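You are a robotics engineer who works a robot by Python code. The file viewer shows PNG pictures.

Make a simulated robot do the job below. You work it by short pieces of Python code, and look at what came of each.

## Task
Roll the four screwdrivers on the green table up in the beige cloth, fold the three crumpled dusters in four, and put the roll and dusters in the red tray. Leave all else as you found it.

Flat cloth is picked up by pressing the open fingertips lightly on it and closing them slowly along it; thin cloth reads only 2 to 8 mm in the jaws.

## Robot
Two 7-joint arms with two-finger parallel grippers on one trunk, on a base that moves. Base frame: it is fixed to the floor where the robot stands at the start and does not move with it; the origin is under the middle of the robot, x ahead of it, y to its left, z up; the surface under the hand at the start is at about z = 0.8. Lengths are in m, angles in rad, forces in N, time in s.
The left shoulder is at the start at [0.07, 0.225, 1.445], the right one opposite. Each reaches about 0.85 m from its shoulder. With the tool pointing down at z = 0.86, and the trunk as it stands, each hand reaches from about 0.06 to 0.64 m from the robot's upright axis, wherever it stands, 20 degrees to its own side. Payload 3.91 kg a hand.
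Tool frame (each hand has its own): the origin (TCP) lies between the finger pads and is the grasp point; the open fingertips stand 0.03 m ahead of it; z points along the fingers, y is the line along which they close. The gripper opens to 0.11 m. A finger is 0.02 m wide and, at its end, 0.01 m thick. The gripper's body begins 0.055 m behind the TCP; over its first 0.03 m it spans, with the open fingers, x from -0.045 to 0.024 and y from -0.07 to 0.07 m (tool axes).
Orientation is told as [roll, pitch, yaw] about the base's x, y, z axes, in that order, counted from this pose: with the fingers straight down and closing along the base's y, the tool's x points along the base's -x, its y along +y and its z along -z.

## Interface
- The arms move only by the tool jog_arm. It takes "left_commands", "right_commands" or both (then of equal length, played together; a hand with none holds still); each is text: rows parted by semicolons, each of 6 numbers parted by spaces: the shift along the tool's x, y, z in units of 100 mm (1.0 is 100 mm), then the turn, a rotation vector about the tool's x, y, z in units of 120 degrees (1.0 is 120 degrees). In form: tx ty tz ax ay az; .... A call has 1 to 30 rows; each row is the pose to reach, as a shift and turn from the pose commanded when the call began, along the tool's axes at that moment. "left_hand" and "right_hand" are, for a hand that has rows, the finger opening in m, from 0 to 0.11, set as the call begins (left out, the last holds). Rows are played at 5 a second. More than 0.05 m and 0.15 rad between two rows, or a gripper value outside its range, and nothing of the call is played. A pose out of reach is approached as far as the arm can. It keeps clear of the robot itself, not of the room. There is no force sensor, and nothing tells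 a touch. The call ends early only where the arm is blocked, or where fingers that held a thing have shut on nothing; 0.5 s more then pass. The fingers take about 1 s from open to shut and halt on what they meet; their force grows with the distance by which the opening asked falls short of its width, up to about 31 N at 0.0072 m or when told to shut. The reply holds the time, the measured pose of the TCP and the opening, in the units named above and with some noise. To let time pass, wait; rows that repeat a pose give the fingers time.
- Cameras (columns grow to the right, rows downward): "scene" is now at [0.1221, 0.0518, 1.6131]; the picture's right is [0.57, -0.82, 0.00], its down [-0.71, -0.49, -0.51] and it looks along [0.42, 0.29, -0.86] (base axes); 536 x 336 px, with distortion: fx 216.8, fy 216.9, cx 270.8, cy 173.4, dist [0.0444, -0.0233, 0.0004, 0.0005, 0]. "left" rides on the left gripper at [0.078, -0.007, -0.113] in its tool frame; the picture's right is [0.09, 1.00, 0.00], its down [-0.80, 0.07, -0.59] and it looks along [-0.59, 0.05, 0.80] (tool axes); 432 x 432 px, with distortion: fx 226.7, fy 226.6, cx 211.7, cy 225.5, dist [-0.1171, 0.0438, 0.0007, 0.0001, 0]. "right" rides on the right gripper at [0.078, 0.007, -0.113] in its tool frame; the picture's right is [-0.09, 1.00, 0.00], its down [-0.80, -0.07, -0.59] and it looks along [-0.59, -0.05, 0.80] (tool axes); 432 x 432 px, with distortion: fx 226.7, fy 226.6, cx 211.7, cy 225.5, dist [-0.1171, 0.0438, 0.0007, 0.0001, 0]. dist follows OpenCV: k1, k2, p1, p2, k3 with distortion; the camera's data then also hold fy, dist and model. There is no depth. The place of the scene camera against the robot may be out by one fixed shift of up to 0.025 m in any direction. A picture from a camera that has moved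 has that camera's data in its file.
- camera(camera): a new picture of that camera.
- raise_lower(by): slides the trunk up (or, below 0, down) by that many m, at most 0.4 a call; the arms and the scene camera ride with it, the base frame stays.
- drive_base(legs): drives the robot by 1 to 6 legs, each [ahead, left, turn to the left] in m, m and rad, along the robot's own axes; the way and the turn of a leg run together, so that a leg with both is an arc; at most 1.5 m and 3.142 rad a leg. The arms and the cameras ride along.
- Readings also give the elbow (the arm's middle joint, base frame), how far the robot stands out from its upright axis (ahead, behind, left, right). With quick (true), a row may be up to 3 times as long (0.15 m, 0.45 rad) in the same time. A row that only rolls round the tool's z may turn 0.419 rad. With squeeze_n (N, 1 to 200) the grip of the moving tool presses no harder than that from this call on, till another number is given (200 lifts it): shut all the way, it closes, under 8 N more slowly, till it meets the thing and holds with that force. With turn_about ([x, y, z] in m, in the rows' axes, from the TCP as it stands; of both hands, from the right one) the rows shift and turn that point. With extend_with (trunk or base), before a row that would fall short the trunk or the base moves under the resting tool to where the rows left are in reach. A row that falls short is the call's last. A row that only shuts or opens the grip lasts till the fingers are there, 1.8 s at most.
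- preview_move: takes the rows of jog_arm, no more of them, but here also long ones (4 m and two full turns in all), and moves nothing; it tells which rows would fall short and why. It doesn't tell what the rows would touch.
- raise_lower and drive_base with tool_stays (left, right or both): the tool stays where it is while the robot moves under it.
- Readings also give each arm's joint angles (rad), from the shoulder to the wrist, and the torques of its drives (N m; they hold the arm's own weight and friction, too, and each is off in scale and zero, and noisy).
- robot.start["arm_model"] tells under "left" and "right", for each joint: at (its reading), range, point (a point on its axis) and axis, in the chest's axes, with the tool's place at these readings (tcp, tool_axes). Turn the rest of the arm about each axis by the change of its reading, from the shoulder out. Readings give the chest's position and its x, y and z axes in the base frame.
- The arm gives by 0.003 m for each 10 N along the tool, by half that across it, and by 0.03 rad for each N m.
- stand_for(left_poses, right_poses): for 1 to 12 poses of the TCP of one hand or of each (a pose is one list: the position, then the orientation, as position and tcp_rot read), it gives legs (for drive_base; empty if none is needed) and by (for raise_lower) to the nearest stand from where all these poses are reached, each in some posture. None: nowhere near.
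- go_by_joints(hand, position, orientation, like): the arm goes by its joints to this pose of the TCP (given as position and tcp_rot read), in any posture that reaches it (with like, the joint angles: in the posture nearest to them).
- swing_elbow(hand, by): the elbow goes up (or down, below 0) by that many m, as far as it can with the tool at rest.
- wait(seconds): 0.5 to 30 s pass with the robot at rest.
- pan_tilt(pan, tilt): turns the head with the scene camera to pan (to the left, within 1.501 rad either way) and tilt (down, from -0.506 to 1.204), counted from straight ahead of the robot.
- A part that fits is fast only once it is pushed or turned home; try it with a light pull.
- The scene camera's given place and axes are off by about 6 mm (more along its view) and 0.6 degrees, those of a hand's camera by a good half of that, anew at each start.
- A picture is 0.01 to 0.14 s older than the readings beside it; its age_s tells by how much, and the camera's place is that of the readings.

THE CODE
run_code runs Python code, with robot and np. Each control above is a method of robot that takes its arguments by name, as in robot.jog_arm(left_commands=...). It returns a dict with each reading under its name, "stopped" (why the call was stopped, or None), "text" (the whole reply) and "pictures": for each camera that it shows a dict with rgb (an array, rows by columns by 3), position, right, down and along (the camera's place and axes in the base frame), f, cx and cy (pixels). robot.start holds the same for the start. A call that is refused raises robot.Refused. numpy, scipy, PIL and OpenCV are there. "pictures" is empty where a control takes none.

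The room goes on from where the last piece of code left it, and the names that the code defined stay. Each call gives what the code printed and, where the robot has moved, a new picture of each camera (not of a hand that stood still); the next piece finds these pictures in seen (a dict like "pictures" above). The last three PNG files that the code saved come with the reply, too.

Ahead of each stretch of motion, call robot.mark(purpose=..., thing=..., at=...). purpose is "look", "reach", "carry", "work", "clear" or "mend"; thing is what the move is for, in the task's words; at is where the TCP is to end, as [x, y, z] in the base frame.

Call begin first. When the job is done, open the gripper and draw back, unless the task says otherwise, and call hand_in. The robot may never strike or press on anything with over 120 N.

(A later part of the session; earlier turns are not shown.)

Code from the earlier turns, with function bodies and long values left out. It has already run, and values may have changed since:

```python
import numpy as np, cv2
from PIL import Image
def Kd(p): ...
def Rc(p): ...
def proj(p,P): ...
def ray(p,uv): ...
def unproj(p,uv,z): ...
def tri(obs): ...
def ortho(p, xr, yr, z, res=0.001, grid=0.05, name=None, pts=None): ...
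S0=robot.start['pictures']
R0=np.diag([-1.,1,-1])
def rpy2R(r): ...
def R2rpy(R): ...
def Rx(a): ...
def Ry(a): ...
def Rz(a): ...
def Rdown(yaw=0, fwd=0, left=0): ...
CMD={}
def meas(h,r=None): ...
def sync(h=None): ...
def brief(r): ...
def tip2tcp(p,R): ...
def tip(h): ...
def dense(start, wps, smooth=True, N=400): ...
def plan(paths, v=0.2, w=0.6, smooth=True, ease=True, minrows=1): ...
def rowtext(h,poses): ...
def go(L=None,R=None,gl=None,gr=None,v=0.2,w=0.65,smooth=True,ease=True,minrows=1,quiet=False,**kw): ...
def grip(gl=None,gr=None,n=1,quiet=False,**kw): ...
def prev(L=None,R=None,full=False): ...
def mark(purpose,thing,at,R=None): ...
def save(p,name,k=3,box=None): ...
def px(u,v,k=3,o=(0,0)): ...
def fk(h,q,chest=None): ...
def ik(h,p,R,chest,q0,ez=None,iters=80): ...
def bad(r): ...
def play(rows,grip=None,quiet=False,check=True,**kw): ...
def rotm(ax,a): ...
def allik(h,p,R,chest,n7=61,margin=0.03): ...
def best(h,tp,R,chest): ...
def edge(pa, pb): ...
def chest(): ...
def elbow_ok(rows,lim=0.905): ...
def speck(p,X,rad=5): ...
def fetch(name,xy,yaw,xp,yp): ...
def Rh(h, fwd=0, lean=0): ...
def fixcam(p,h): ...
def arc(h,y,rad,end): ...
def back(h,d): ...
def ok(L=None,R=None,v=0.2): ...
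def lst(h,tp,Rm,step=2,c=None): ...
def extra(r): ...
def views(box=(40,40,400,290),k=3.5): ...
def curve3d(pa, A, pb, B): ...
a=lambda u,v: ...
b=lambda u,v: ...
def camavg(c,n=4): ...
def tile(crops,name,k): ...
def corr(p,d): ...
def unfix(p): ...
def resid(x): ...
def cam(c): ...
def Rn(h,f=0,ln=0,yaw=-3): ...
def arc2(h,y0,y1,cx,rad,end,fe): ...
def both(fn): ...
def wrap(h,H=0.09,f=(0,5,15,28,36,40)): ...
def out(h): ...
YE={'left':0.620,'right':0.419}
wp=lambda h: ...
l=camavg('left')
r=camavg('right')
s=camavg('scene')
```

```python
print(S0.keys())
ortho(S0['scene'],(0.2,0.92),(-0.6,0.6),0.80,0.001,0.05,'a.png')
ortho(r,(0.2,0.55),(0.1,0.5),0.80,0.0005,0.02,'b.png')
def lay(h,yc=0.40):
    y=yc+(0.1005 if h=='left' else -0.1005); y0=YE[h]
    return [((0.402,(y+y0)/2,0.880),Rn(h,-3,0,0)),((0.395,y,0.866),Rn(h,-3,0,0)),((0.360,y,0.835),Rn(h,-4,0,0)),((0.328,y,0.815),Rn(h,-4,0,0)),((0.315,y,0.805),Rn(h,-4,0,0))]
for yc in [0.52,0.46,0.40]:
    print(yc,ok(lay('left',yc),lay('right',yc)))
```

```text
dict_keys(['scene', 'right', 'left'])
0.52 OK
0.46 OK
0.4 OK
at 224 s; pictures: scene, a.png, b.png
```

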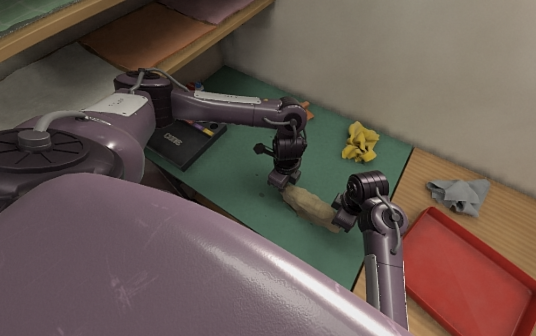

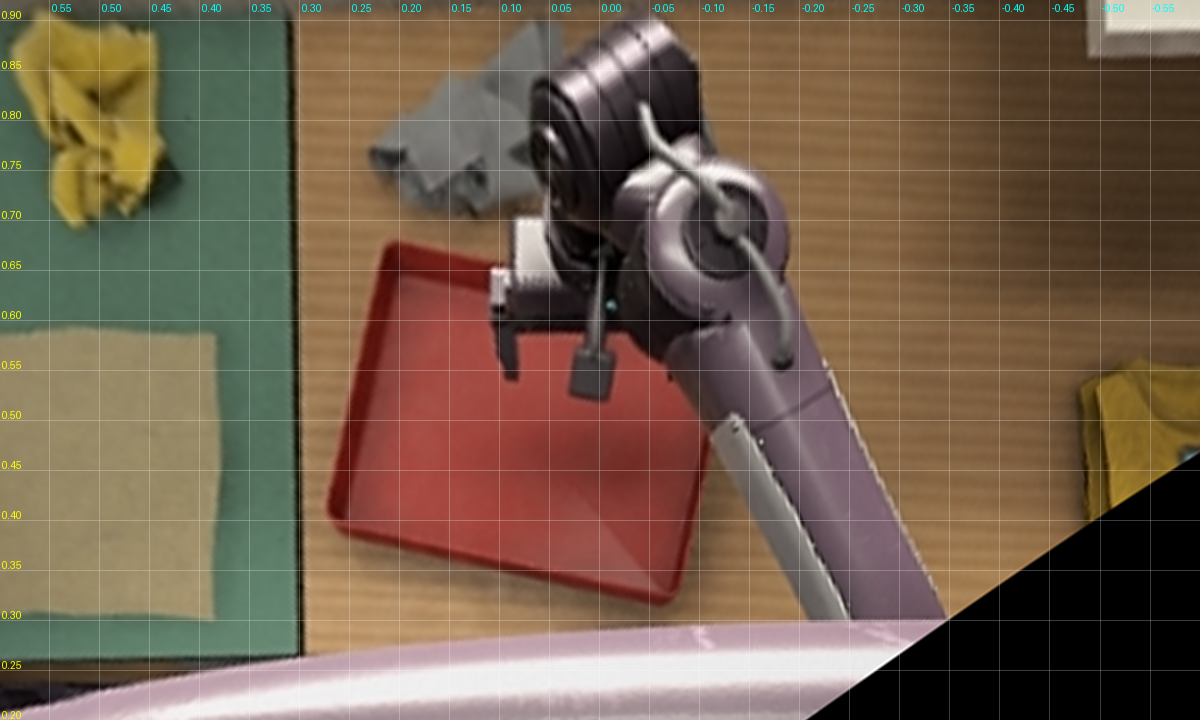

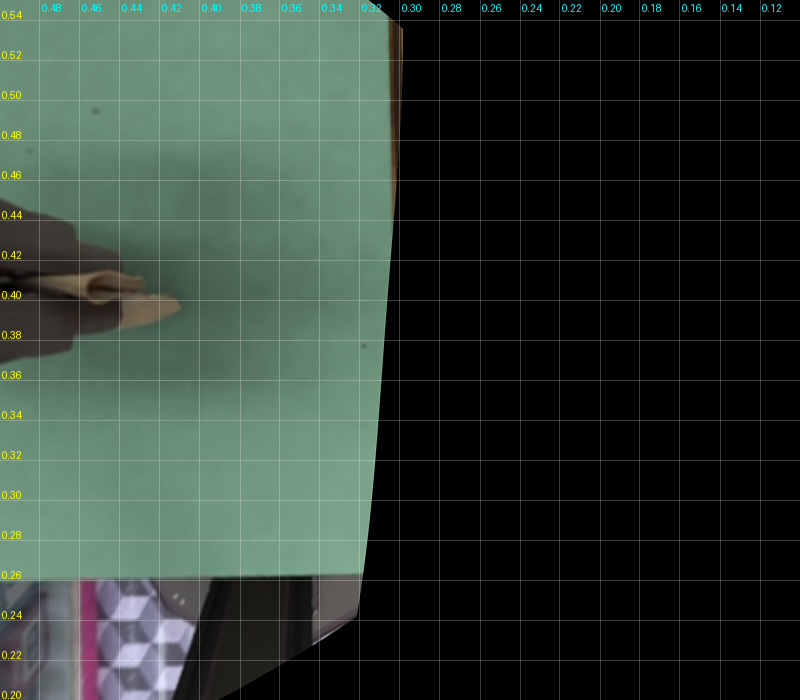

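```python
def lay(h,yc=0.445):
    y=yc+(0.1005 if h=='left' else -0.1005); y0=YE[h]
    return [((0.404,(y+y0)/2,0.884),Rn(h,-3,0,0)),((0.400,y,0.872),Rn(h,-3,0,0)),((0.358,y,0.838),Rn(h,-5,0,0)),((0.323,y,0.819),Rn(h,-6,0,0)),((0.317,y,0.8045),Rn(h,-6,0,0))]
print(ok(**both(lay)))
mark('work','roll',lay('left')[-1][0],lay('left')[-1][1])
go(**both(lay),v=0.08)
l=camavg('left'); r=camavg('right');s=camavg('scene')
save(l,'a.png',3,(60,60,360,300)); save(r,'b.png',3,(60,60,360,300)); ortho(s,(0.25,0.48),(0.28,0.62),0.815,0.0004,0.02,'c.png')
```

```text
OK
t 227.8 stopped: None
  left [0.3204, 0.5446, 0.8336] [-5.6, 0.0, -89.8] open 0.006 err mm [0.3, -0.9, -0.7] elbow [0.288, 0.8, 1.218] q [1.035, 0.609, -1.819, 1.733, -1.121, -0.435, 1.073]
  right [0.321, 0.3436, 0.8327] [5.9, -0.1, 90.3] open 0.0041 err mm [0.9, -0.9, -1.6] elbow [0.018, 0.194, 1.058] q [-0.239, 0.026, -0.344, 1.756, -0.44, -1.621, -0.792]
at 228 s; pictures: scene, right, left, a.png, b.png, c.png
```

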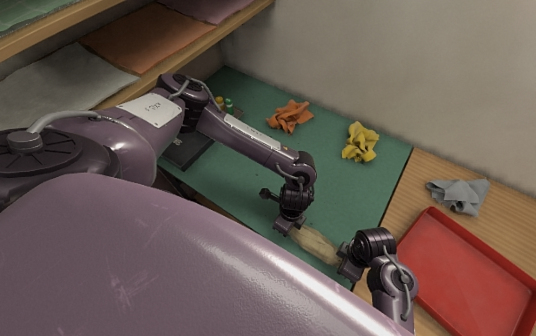

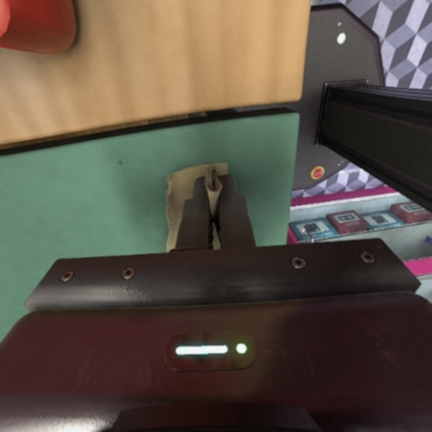

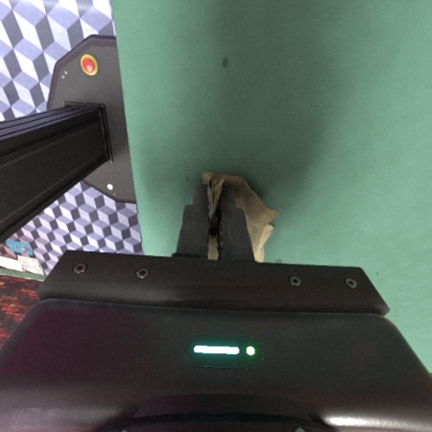

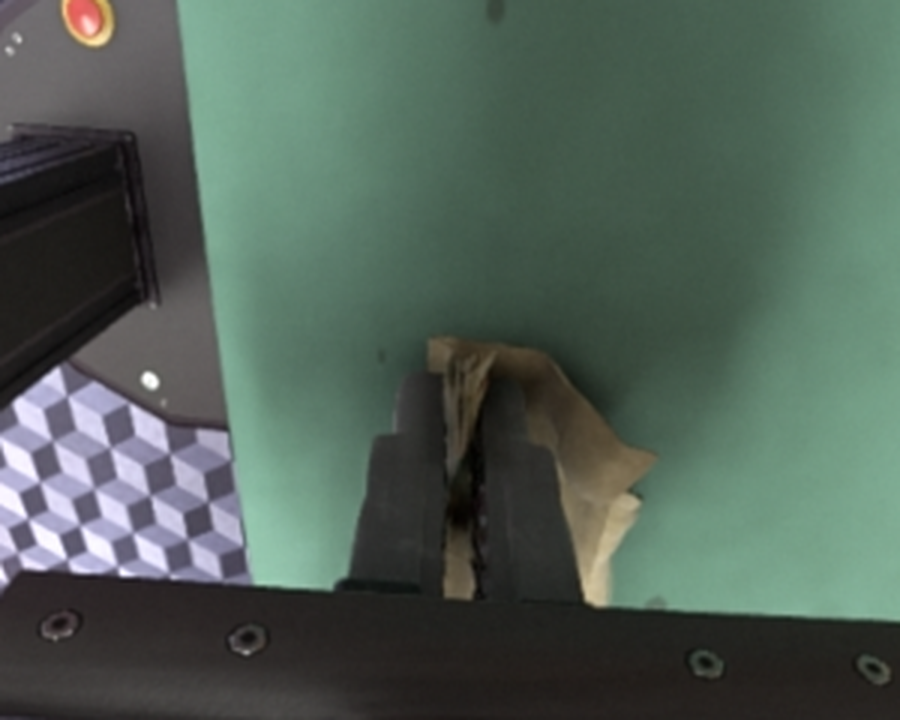

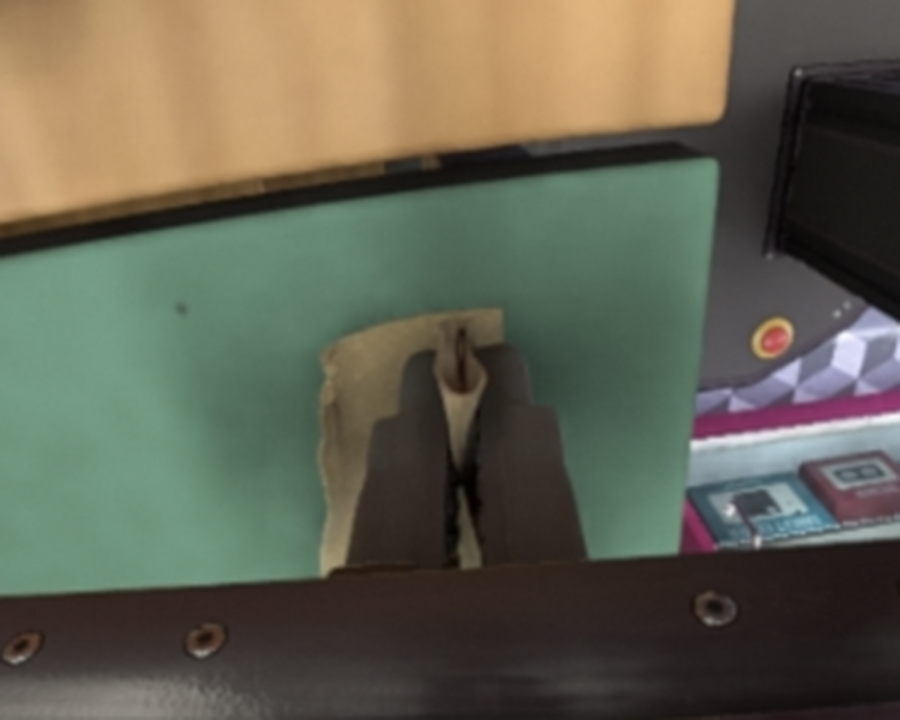

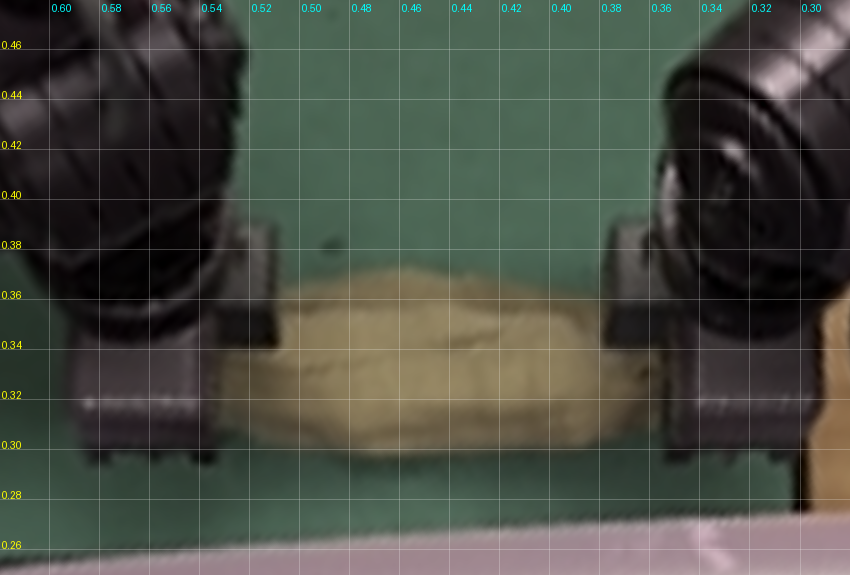

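```python
def up(h):
    p=tip(h)
    return [(p+[0.002,0,0.03],Rn(h,-5,0,0)),(p+[0.03,0,0.085],Rn(h,0,0,0))]
print(ok(**both(up)))
mark('clear','roll',up('left')[-1][0],up('left')[-1][1])
go(**both(lambda h:[(tip(h)+[0,0,0.002],Rn(h,-5,0,0))]),gl=0.04,gr=0.04,minrows=4,quiet=True)
go(**both(up),v=0.12)
l=camavg('left'); r=camavg('right');s=camavg('scene')
save(l,'a.png',3,(60,60,360,300)); save(r,'b.png',3,(60,60,360,300)); ortho(s,(0.25,0.92),(0.0,1.0),0.81,0.0008,0.05,'c.png')
```

```text
OK
t 231.0 stopped: None
  left [0.3467, 0.5446, 0.9212] [0.3, 0.1, -89.8] open 0.0398 err mm [-0.3, -0.9, -0.3] elbow [0.302, 0.816, 1.267] q [1.234, 0.672, -1.789, 1.965, -1.267, -0.414, 1.264]
  right [0.3473, 0.3439, 0.9196] [0.0, 0.3, 90.3] open 0.0403 err mm [0.3, -0.6, -1.9] elbow [0.022, 0.207, 1.057] q [-0.225, -0.019, -0.333, 1.981, -0.45, -1.794, -0.812]
at 231 s; pictures: scene, right, left, a.png, b.png, c.png
```

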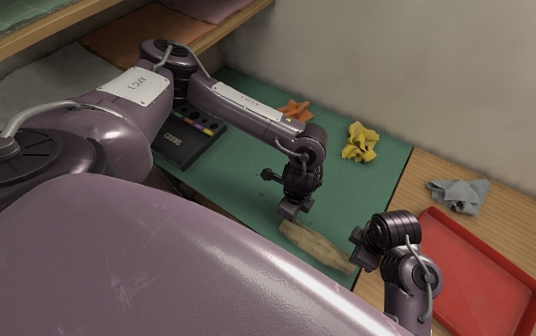

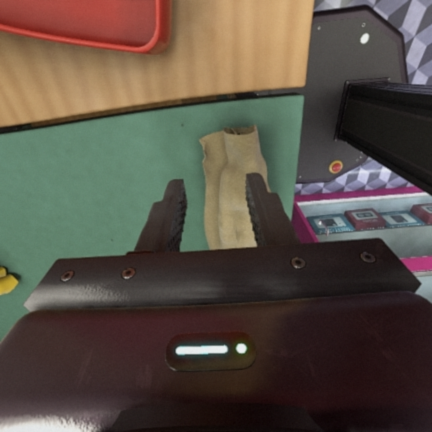

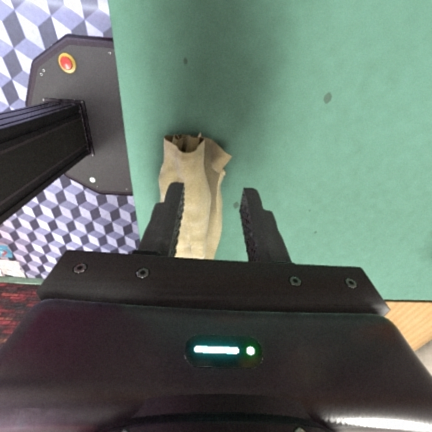

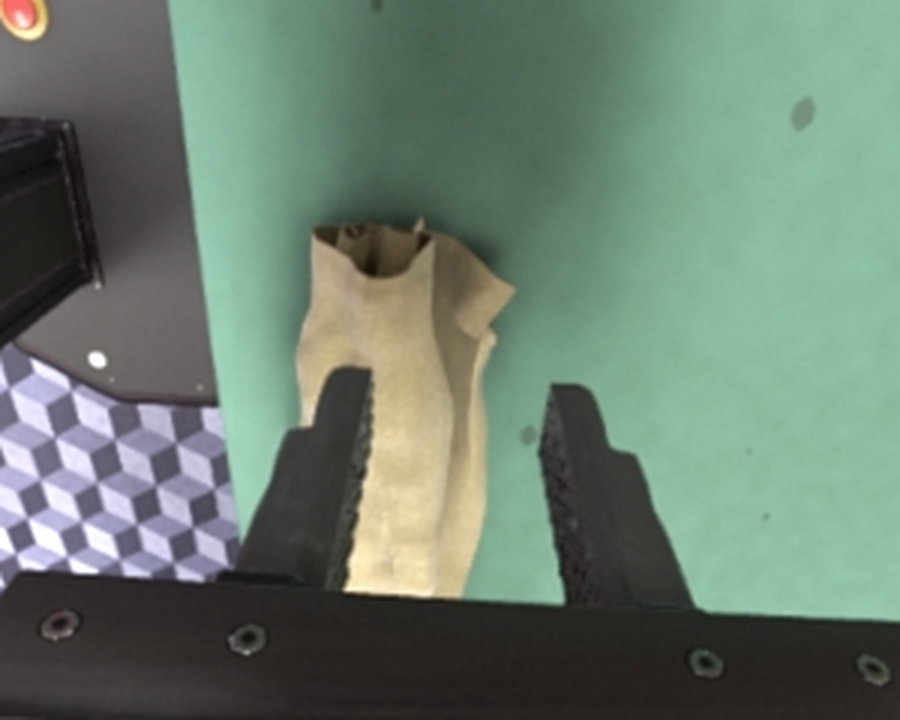

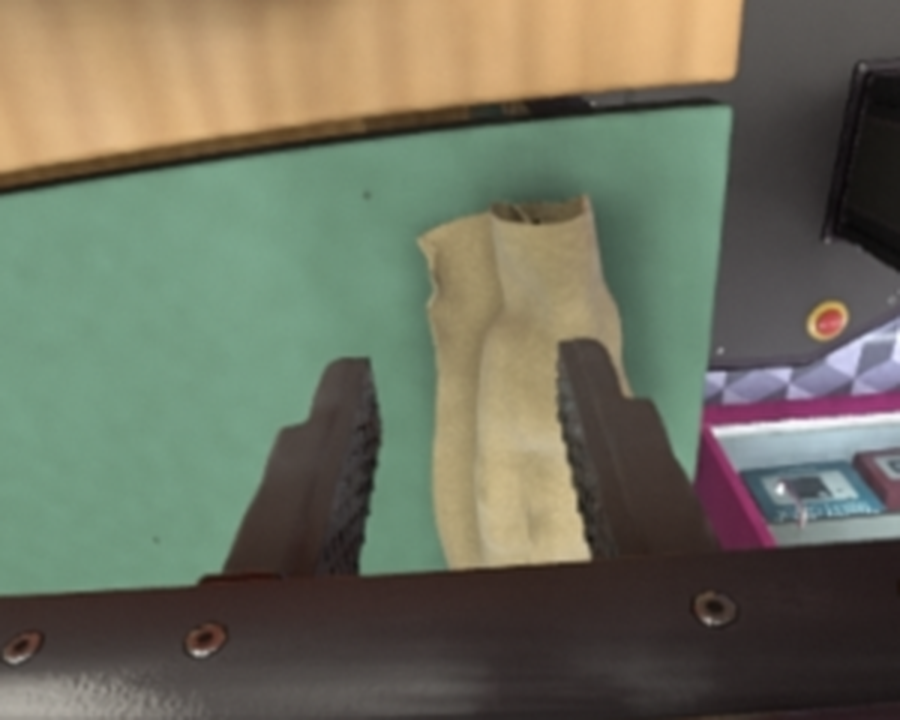

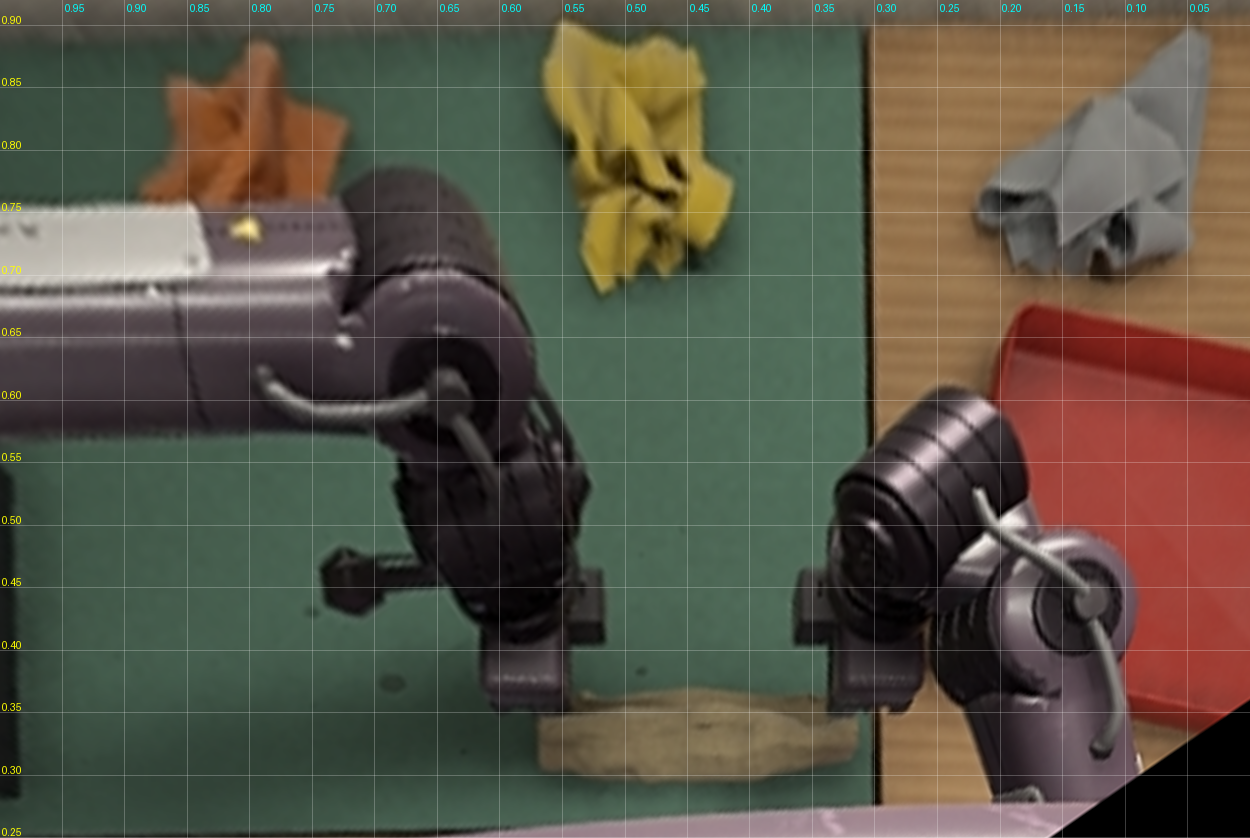

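```python
def Rt(fwd=0,yaw=0,roll=0):
    # camera on the far/top side; fingers tilted forward by fwd, heading yaw; roll about the fingers (closing along y at roll 0)
    return Rz(yaw)@Ry(-fwd)@Rz(180+roll)@R0
c0=chest().copy(); print(c0)
for cz in [1.354,1.30,1.25,1.20]:
    c=np.r_[c0[:2],cz]
    print(cz,[ (x,f,best('left',np.array([x,0.515,0.80]),Rt(f,-10),c)) for x,f in [(0.70,30),(0.70,45),(0.75,45),(0.78,55)]])
    print('   R',[ (x,f,best('right',np.array([x,0.44,0.80]),Rt(f,20),c)) for x,f in [(0.70,30),(0.70,45),(0.75,45),(0.78,55)]])
s=camavg('scene',8); save(s,'a.png',10,(330,110,395,175)); save(s,'b.png',10,(420,165,500,225))
```

```text
[0.0041 0.4204 1.3529]
1.354 [(0.7, 30, 'm0.47 z1.17'), (0.7, 45, 'm0.66 z1.17'), (0.75, 45, '   --   '), (0.78, 55, '   --   ')]
   R [(0.7, 30, '   --   '), (0.7, 45, 'm0.30 z1.16'), (0.75, 45, '   --   '), (0.78, 55, '   --   ')]
1.3 [(0.7, 30, 'm0.64 z1.16'), (0.7, 45, 'm0.78 z1.13'), (0.75, 45, 'm0.60 z1.13'), (0.78, 55, 'm0.32 z1.15')]
   R [(0.7, 30, 'm0.29 z1.13'), (0.7, 45, 'm0.52 z1.12'), (0.75, 45, '   --   '), (0.78, 55, '   --   ')]
1.25 [(0.7, 30, 'm0.71 z1.14'), (0.7, 45, 'm0.87 z1.09'), (0.75, 45, 'm0.71 z1.09'), (0.78, 55, 'm0.65 z1.09')]
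   R [(0.7, 30, 'm0.40 z1.11'), (0.7, 45, 'm0.61 z1.10'), (0.75, 45, 'm0.42 z1.09'), (0.78, 55, 'm0.31 z1.10')]
1.2 [(0.7, 30, 'm0.68 z1.15'), (0.7, 45, 'm0.93 z1.07'), (0.75, 45, 'm0.79 z1.11'), (0.78, 55, 'm0.75 z1.07')]
   R [(0.7, 30, 'm0.47 z1.10'), (0.7, 45, 'm0.67 z1.06'), (0.75, 45, 'm0.52 z1.08'), (0.78, 55, 'm0.49 z1.07')]
at 231 s; pictures: a.png, b.png
```

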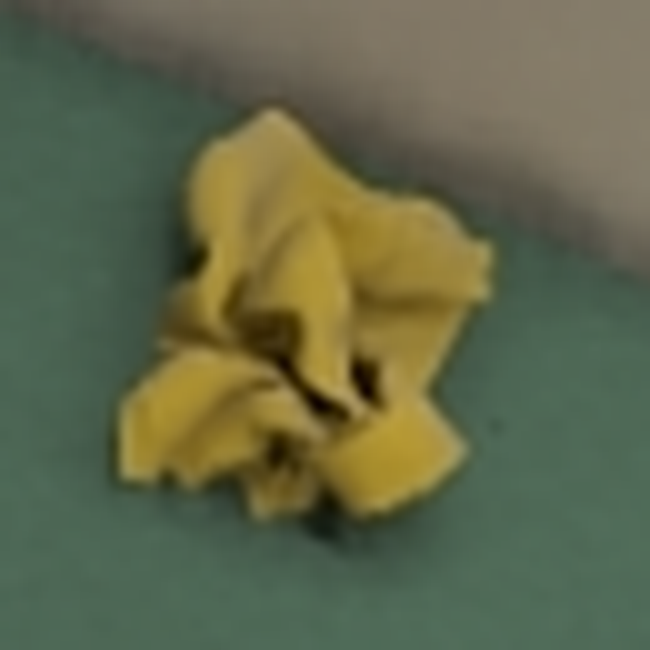

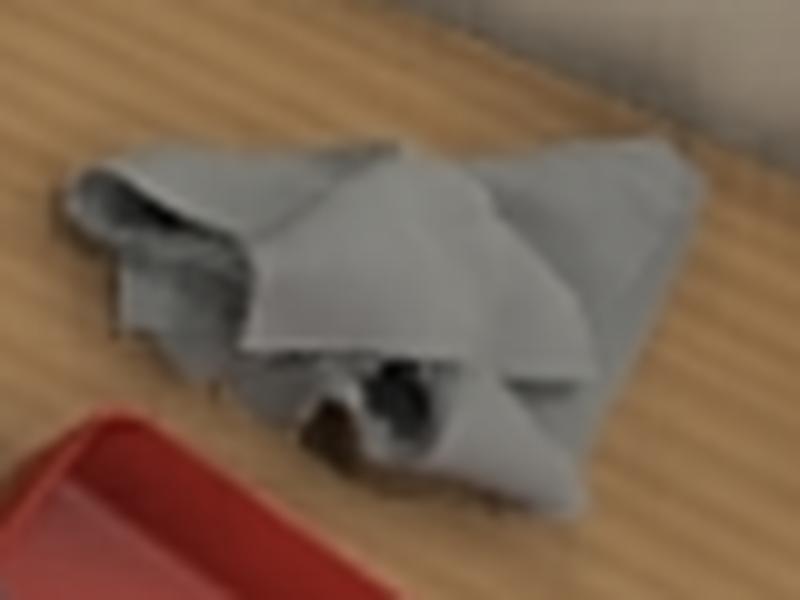

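```python
L=[((0.50,0.545,0.91),Rt(18,-10,45)),((0.675,0.53,0.885),Rt(42,-10))]
print(ok(L)); rows=plan({'left':L},0.2); print(len(rows['left']),elbow_ok(rows['left'][::2]))
mark('reach','yellow duster',L[-1][0],L[-1][1])
go(L,gl=0.035,v=0.25,w=0.7)
l=camavg('left'); l1=l; save(l,'a.png',4,(80,20,360,260))
```

```text
OK
17 0.8186660244256707
t 234.5 stopped: None
  left [0.6559, 0.5325, 0.9073] [-0.1, 41.9, 170.2] open 0.035 err mm [0.7, -1.0, 0.0] elbow [0.347, 0.745, 1.293] q [1.398, 0.396, -2.169, 1.26, -0.321, -0.45, -0.939]
  right [0.3472, 0.3438, 0.9197] [0.0, 0.3, 90.3] open 0.0403 err mm [0.2, -0.7, -1.8] elbow [0.021, 0.207, 1.056] q [-0.229, -0.019, -0.333, 1.986, -0.45, -1.796, -0.813]
at 234 s; pictures: scene, left, a.png
```

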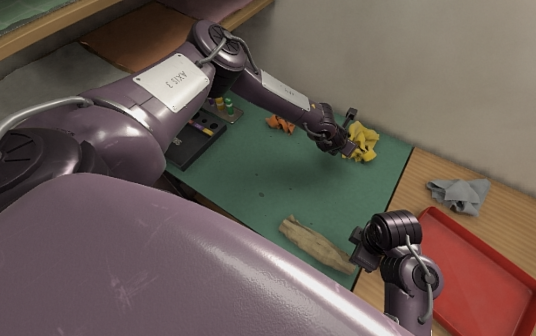

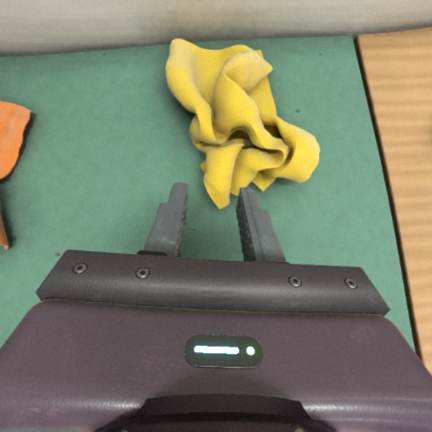

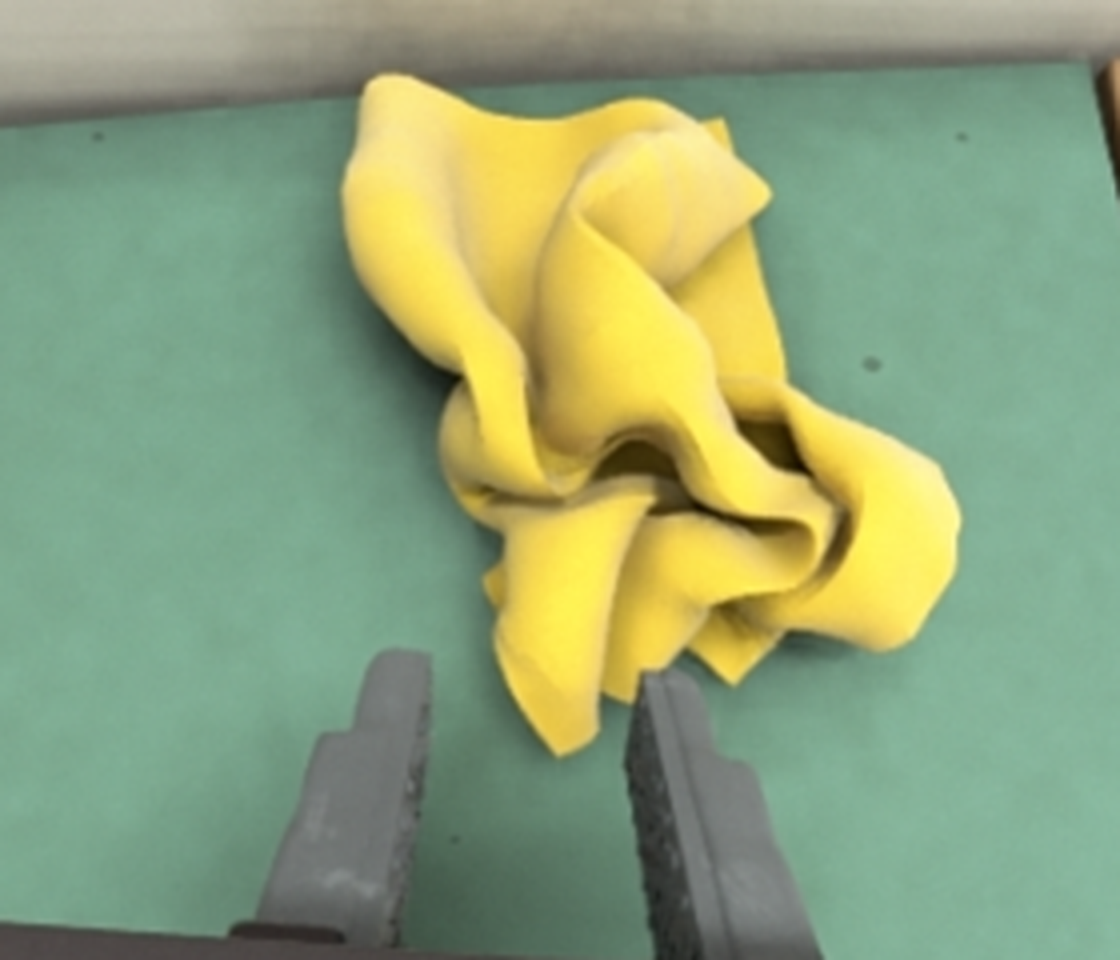

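```python
def enh(p,box,k,name,ch=1,lo=None,hi=None):
    a=p['rgb'][box[1]:box[3],box[0]:box[2]].astype(np.float32)
    a=cv2.resize(a,None,fx=k,fy=k,interpolation=cv2.INTER_LANCZOS4)
    b=cv2.GaussianBlur(a,(0,0),k*3.0)
    a=np.clip(a+1.6*(a-b),0,255)*0.9
    Image.fromarray(a.astype(np.uint8)).save(name)
l1=camavg('left',12)
enh(l1,(180,100,330,220),8,'a.png'); enh(l1,(155,25,305,145),8,'b.png')
for uv in [(735,685),(560,755),(485,580),(720,120),(655,495),(770,195)]:
    print(uv,unproj(l1,px(*uv,4,(80,20)),0.802).round(3))
```

```text
(735, 685) [[0.695 0.465 0.802]]
(560, 755) [[0.68  0.516 0.802]]
(485, 580) [[0.731 0.531 0.802]]
(720, 120) [[0.877 0.443 0.802]]
(655, 495) [[0.752 0.481 0.802]]
(770, 195) [[0.849 0.431 0.802]]
at 234 s; pictures: a.png, b.png
```

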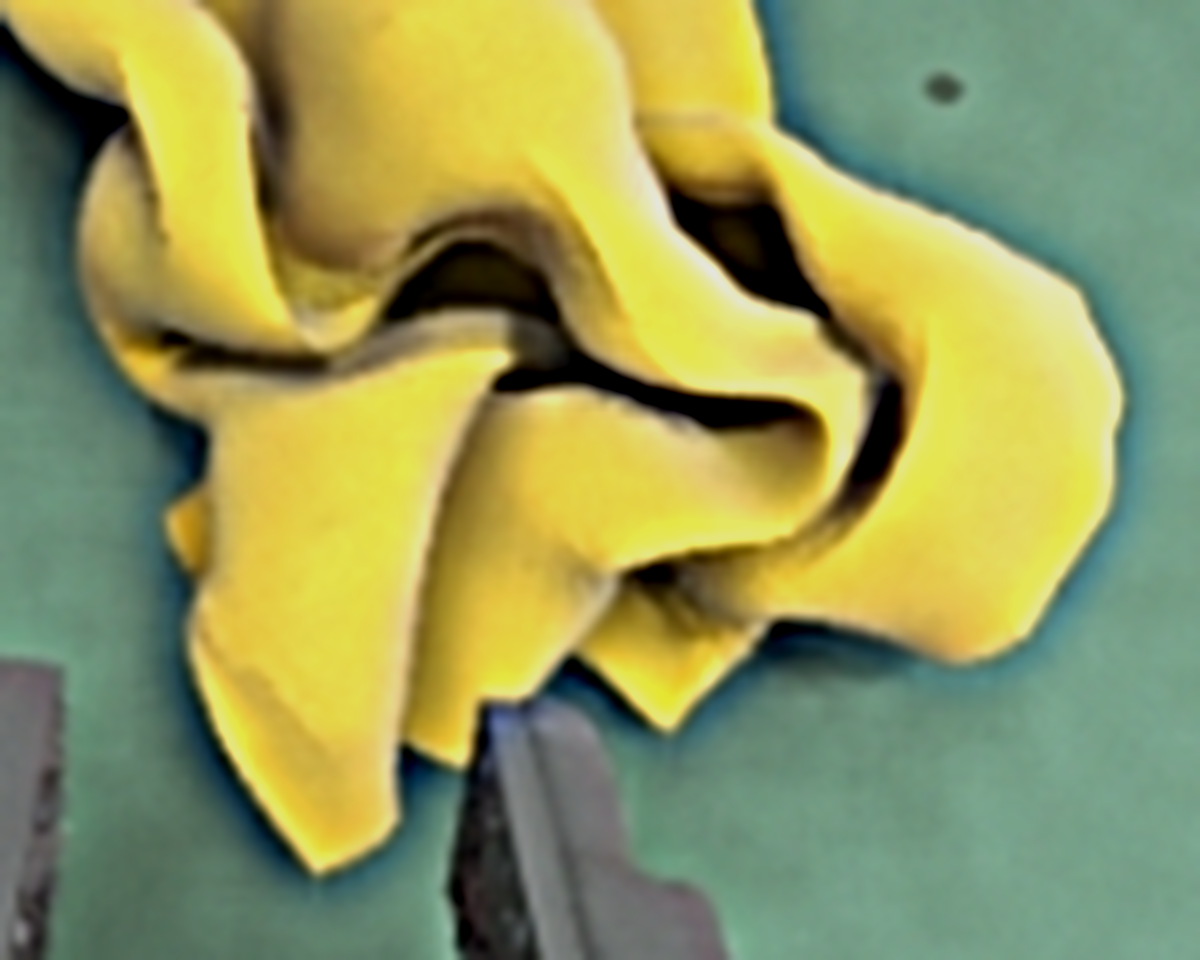

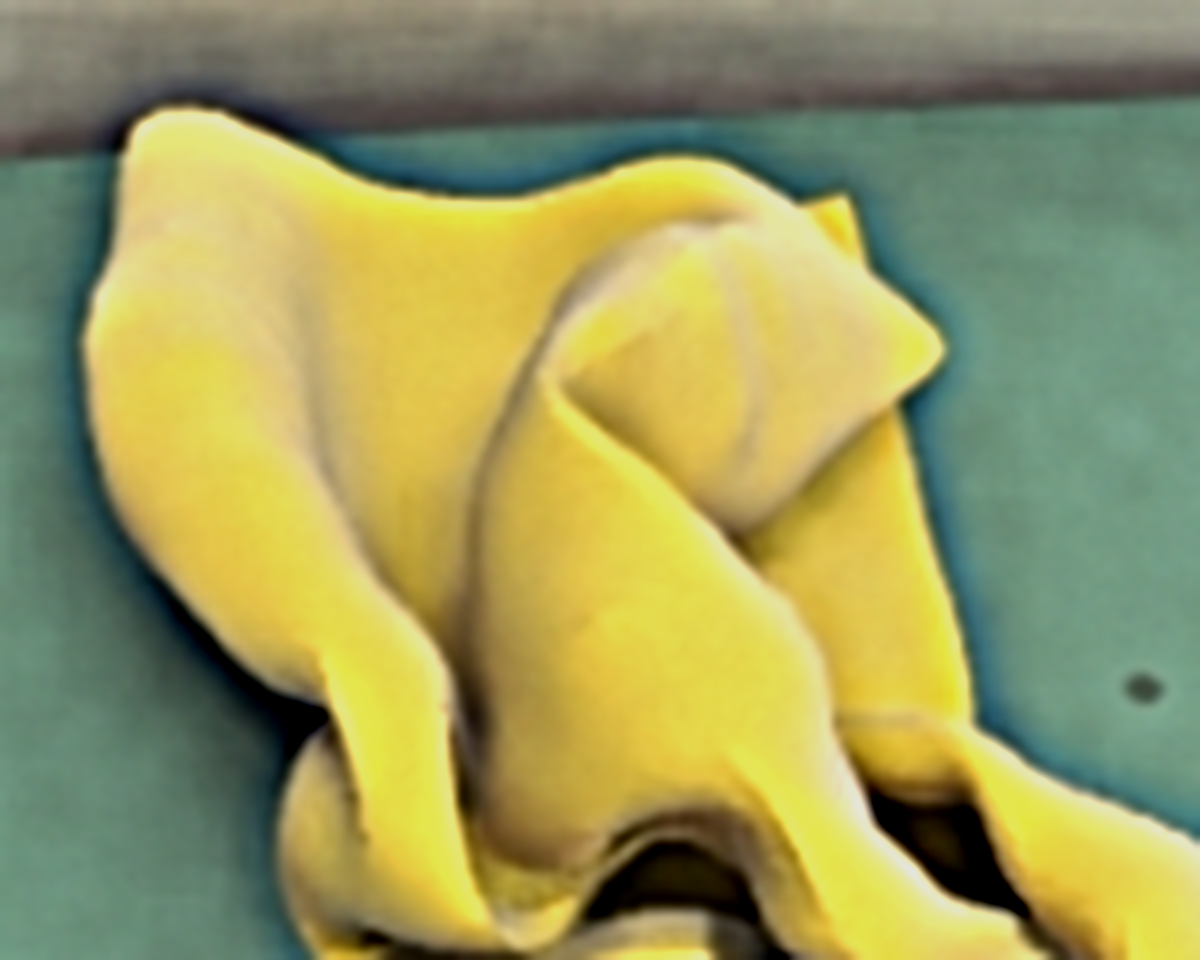

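```python
e1=unproj(l1,px(580,655,8,(180,100)),0.802)[0]; e0=unproj(l1,px(668,732,8,(180,100)),0.802)[0]; e2=unproj(l1,px(765,630,8,(180,100)),0.802)[0]
print(e0,e1,e2); 
ang=lambda v:np.degrees(np.arctan2(v[1],v[0]))
print(ang(e1-e0),ang(e2-e0))
L=[((0.678,0.49,0.855),Rt(42,-6)),((0.680,0.467,0.822),Rt(40,-4))]
print(ok(L),ok(L+[((0.715,0.464,0.805),Rt(40,-4))]),ok(L+[((0.715,0.464,0.805),Rt(35,-4))]))
```

```text
[0.69464823 0.46561287 0.802     ] [0.70660803 0.47663333 0.802     ] [0.70811188 0.44956614 0.802     ]
42.65928700680928 -50.0024225117619
OK OK OK
at 234 s; pictures: scene
```

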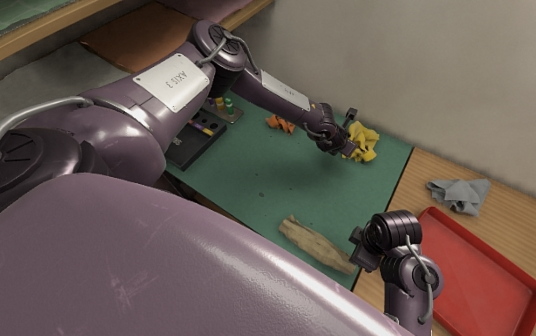

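```python
L=[((0.672,0.49,0.858),Rt(41,-6)),((0.676,0.467,0.822),Rt(37,-4))]
mark('reach','yellow duster',L[-1][0],L[-1][1])
go(L,gl=0.032,v=0.12)
l2=camavg('left',8); enh(l2,(110,60,330,230),5,'a.png')
ortho(l2,(0.66,0.80),(0.39,0.56),0.802,0.0002,0.01,'b.png');ortho(l1,(0.66,0.80),(0.39,0.56),0.802,0.0002,0.01,'c.png')
```

```text
t 236.2 stopped: None
  left [0.6585, 0.467, 0.8457] [-0.1, 37.1, 176.2] open 0.032 err mm [0.5, -1.3, -0.3] elbow [0.346, 0.655, 1.234] q [1.199, 0.094, -2.066, 0.848, -0.456, -0.412, -0.866]
  right [0.3474, 0.3432, 0.9195] [0.0, 0.2, 90.3] open 0.0403 err mm [0.4, -1.3, -2.0] elbow [0.021, 0.207, 1.056] q [-0.227, -0.019, -0.333, 1.986, -0.45, -1.796, -0.812]
at 236 s; pictures: scene, left, a.png, b.png, c.png
```

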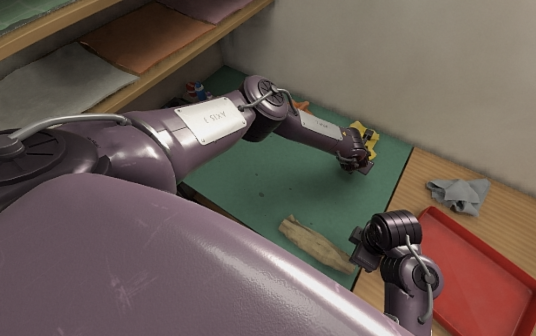

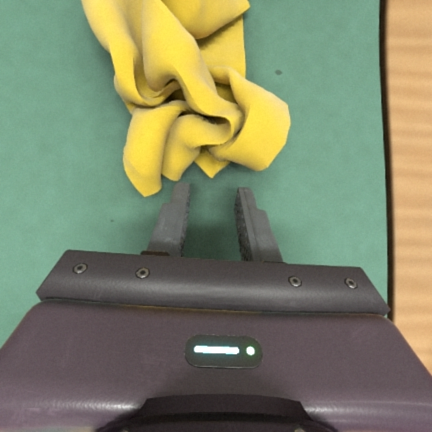

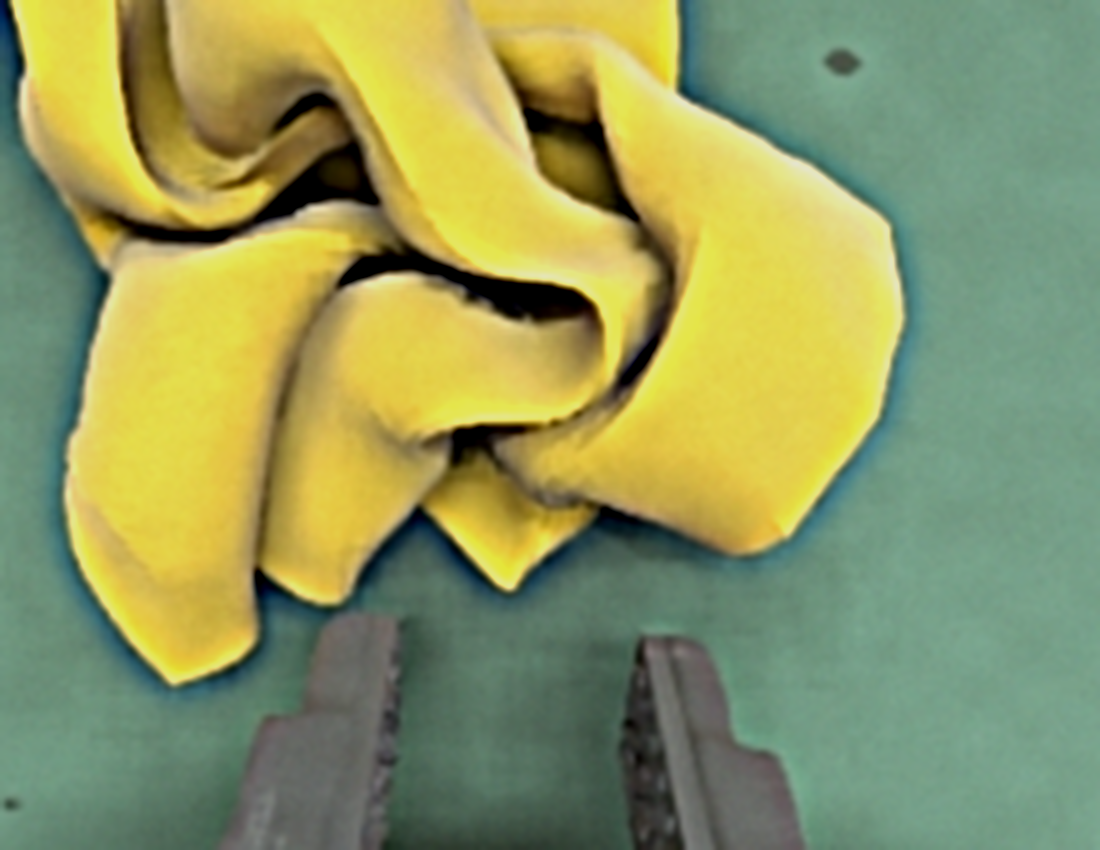

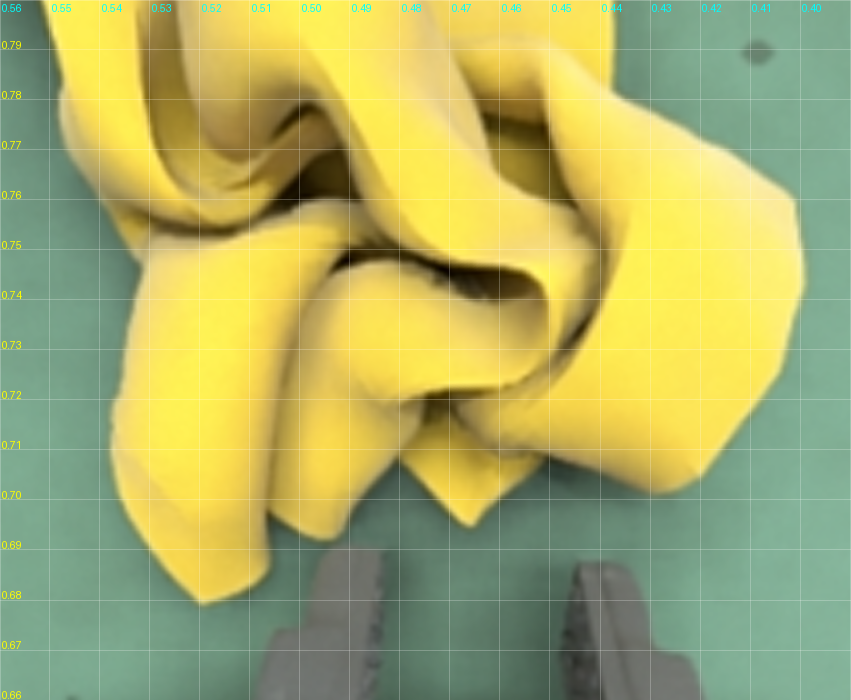

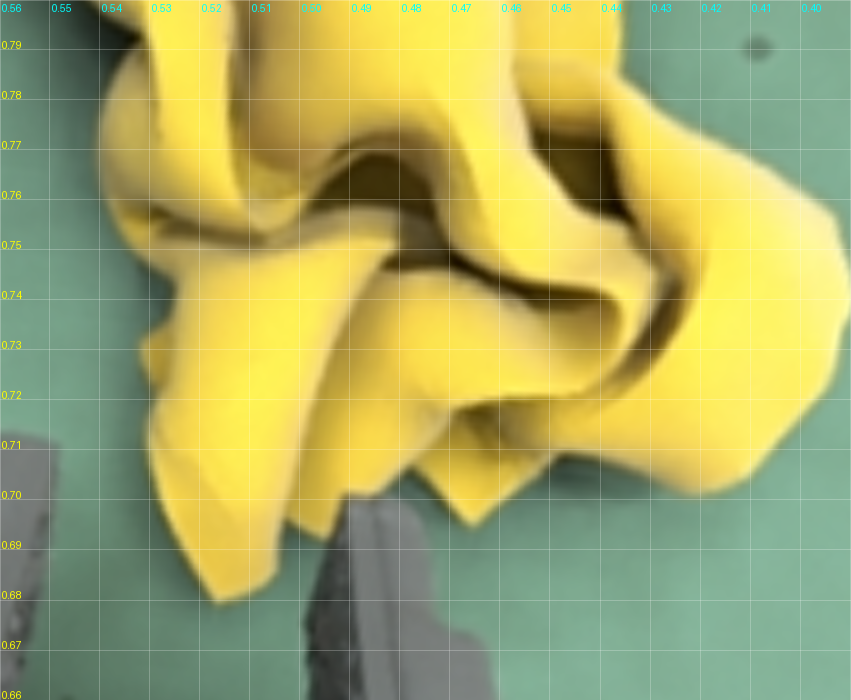

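```python
def low(R,zt=0.7987,op=0.0):
    # tip-centre height that puts the fingertips' lowest edge at zt
    return zt+0.01*abs(R[2,0])+(op/2+0.01)*abs(R[2,1])*(op>0)
Rg=Rt(55,-4); zt=low(Rg); print(zt)
L=[((0.684,0.467,0.815),Rt(52,-4)),((0.704,0.4662,zt+0.003),Rg),((0.7127,0.4658,zt),Rg)]
print(ok(L))
mark('reach','yellow duster',L[-1][0],L[-1][1])
go(L,gl=0.028,v=0.05,w=0.4)
l=camavg('left',6); enh(l,(130,100,300,250),6,'a.png')
```

```text
0.8068915204428899
OK
t 238.1 stopped: None
  left [0.6858, 0.4659, 0.8252] [-0.1, 55.1, 175.8] open 0.0278 err mm [-2.4, -1.6, 1.1] elbow [0.32, 0.625, 1.188] q [1.025, -0.012, -2.199, 0.579, -0.028, -0.504, -0.969]
  right [0.3458, 0.3434, 0.92] [-0.1, 0.2, 90.3] open 0.0403 err mm [-1.2, -1.1, -1.5] elbow [0.0221, 0.207, 1.058] q [-0.225, -0.019, -0.333, 1.977, -0.45, -1.791, -0.812]
at 238 s; pictures: scene, left, a.png
```

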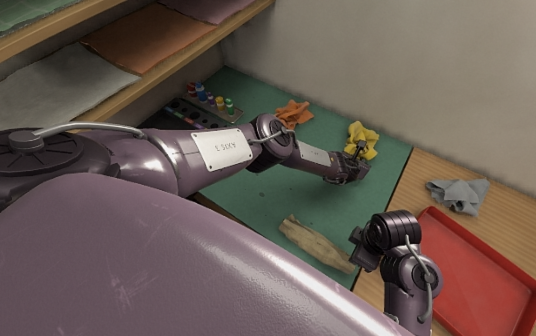

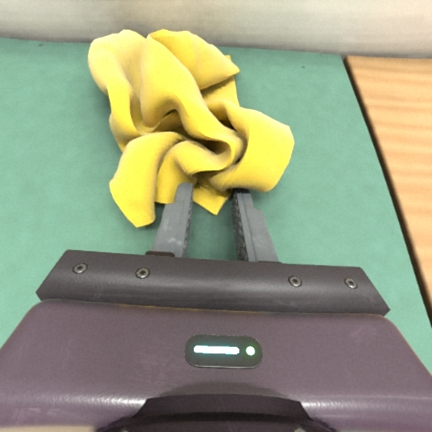

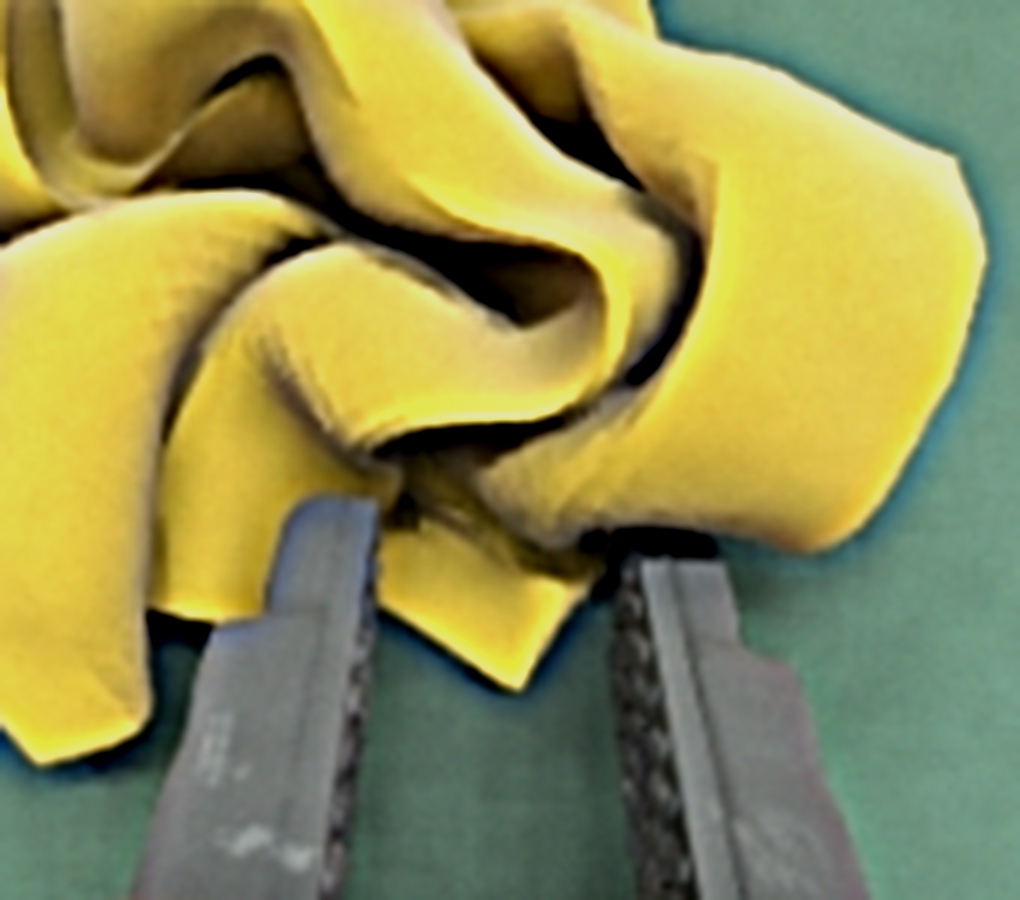

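```python
mark('work','yellow duster',tip('left'),CMD['left'][1])
r=grip(0.0,None,squeeze_n=7)
l=camavg('left',6); enh(l,(130,100,300,250),6,'a.png')
```

```text
t 240.3 stopped: None
  left [0.6884, 0.4656, 0.825] [0.2, 55.5, 176.1] open 0.0023 err mm [0.2, -1.9, 0.9] elbow [0.319, 0.623, 1.187] q [1.019, -0.017, -2.201, 0.564, -0.016, -0.499, -0.969]
  right [0.347, 0.3432, 0.9197] [0.0, 0.2, 90.3] open 0.0403 err mm [0.0, -1.3, -1.8] elbow [0.022, 0.207, 1.057] q [-0.225, -0.019, -0.333, 1.977, -0.45, -1.791, -0.812]
at 240 s; pictures: scene, left, a.png
```

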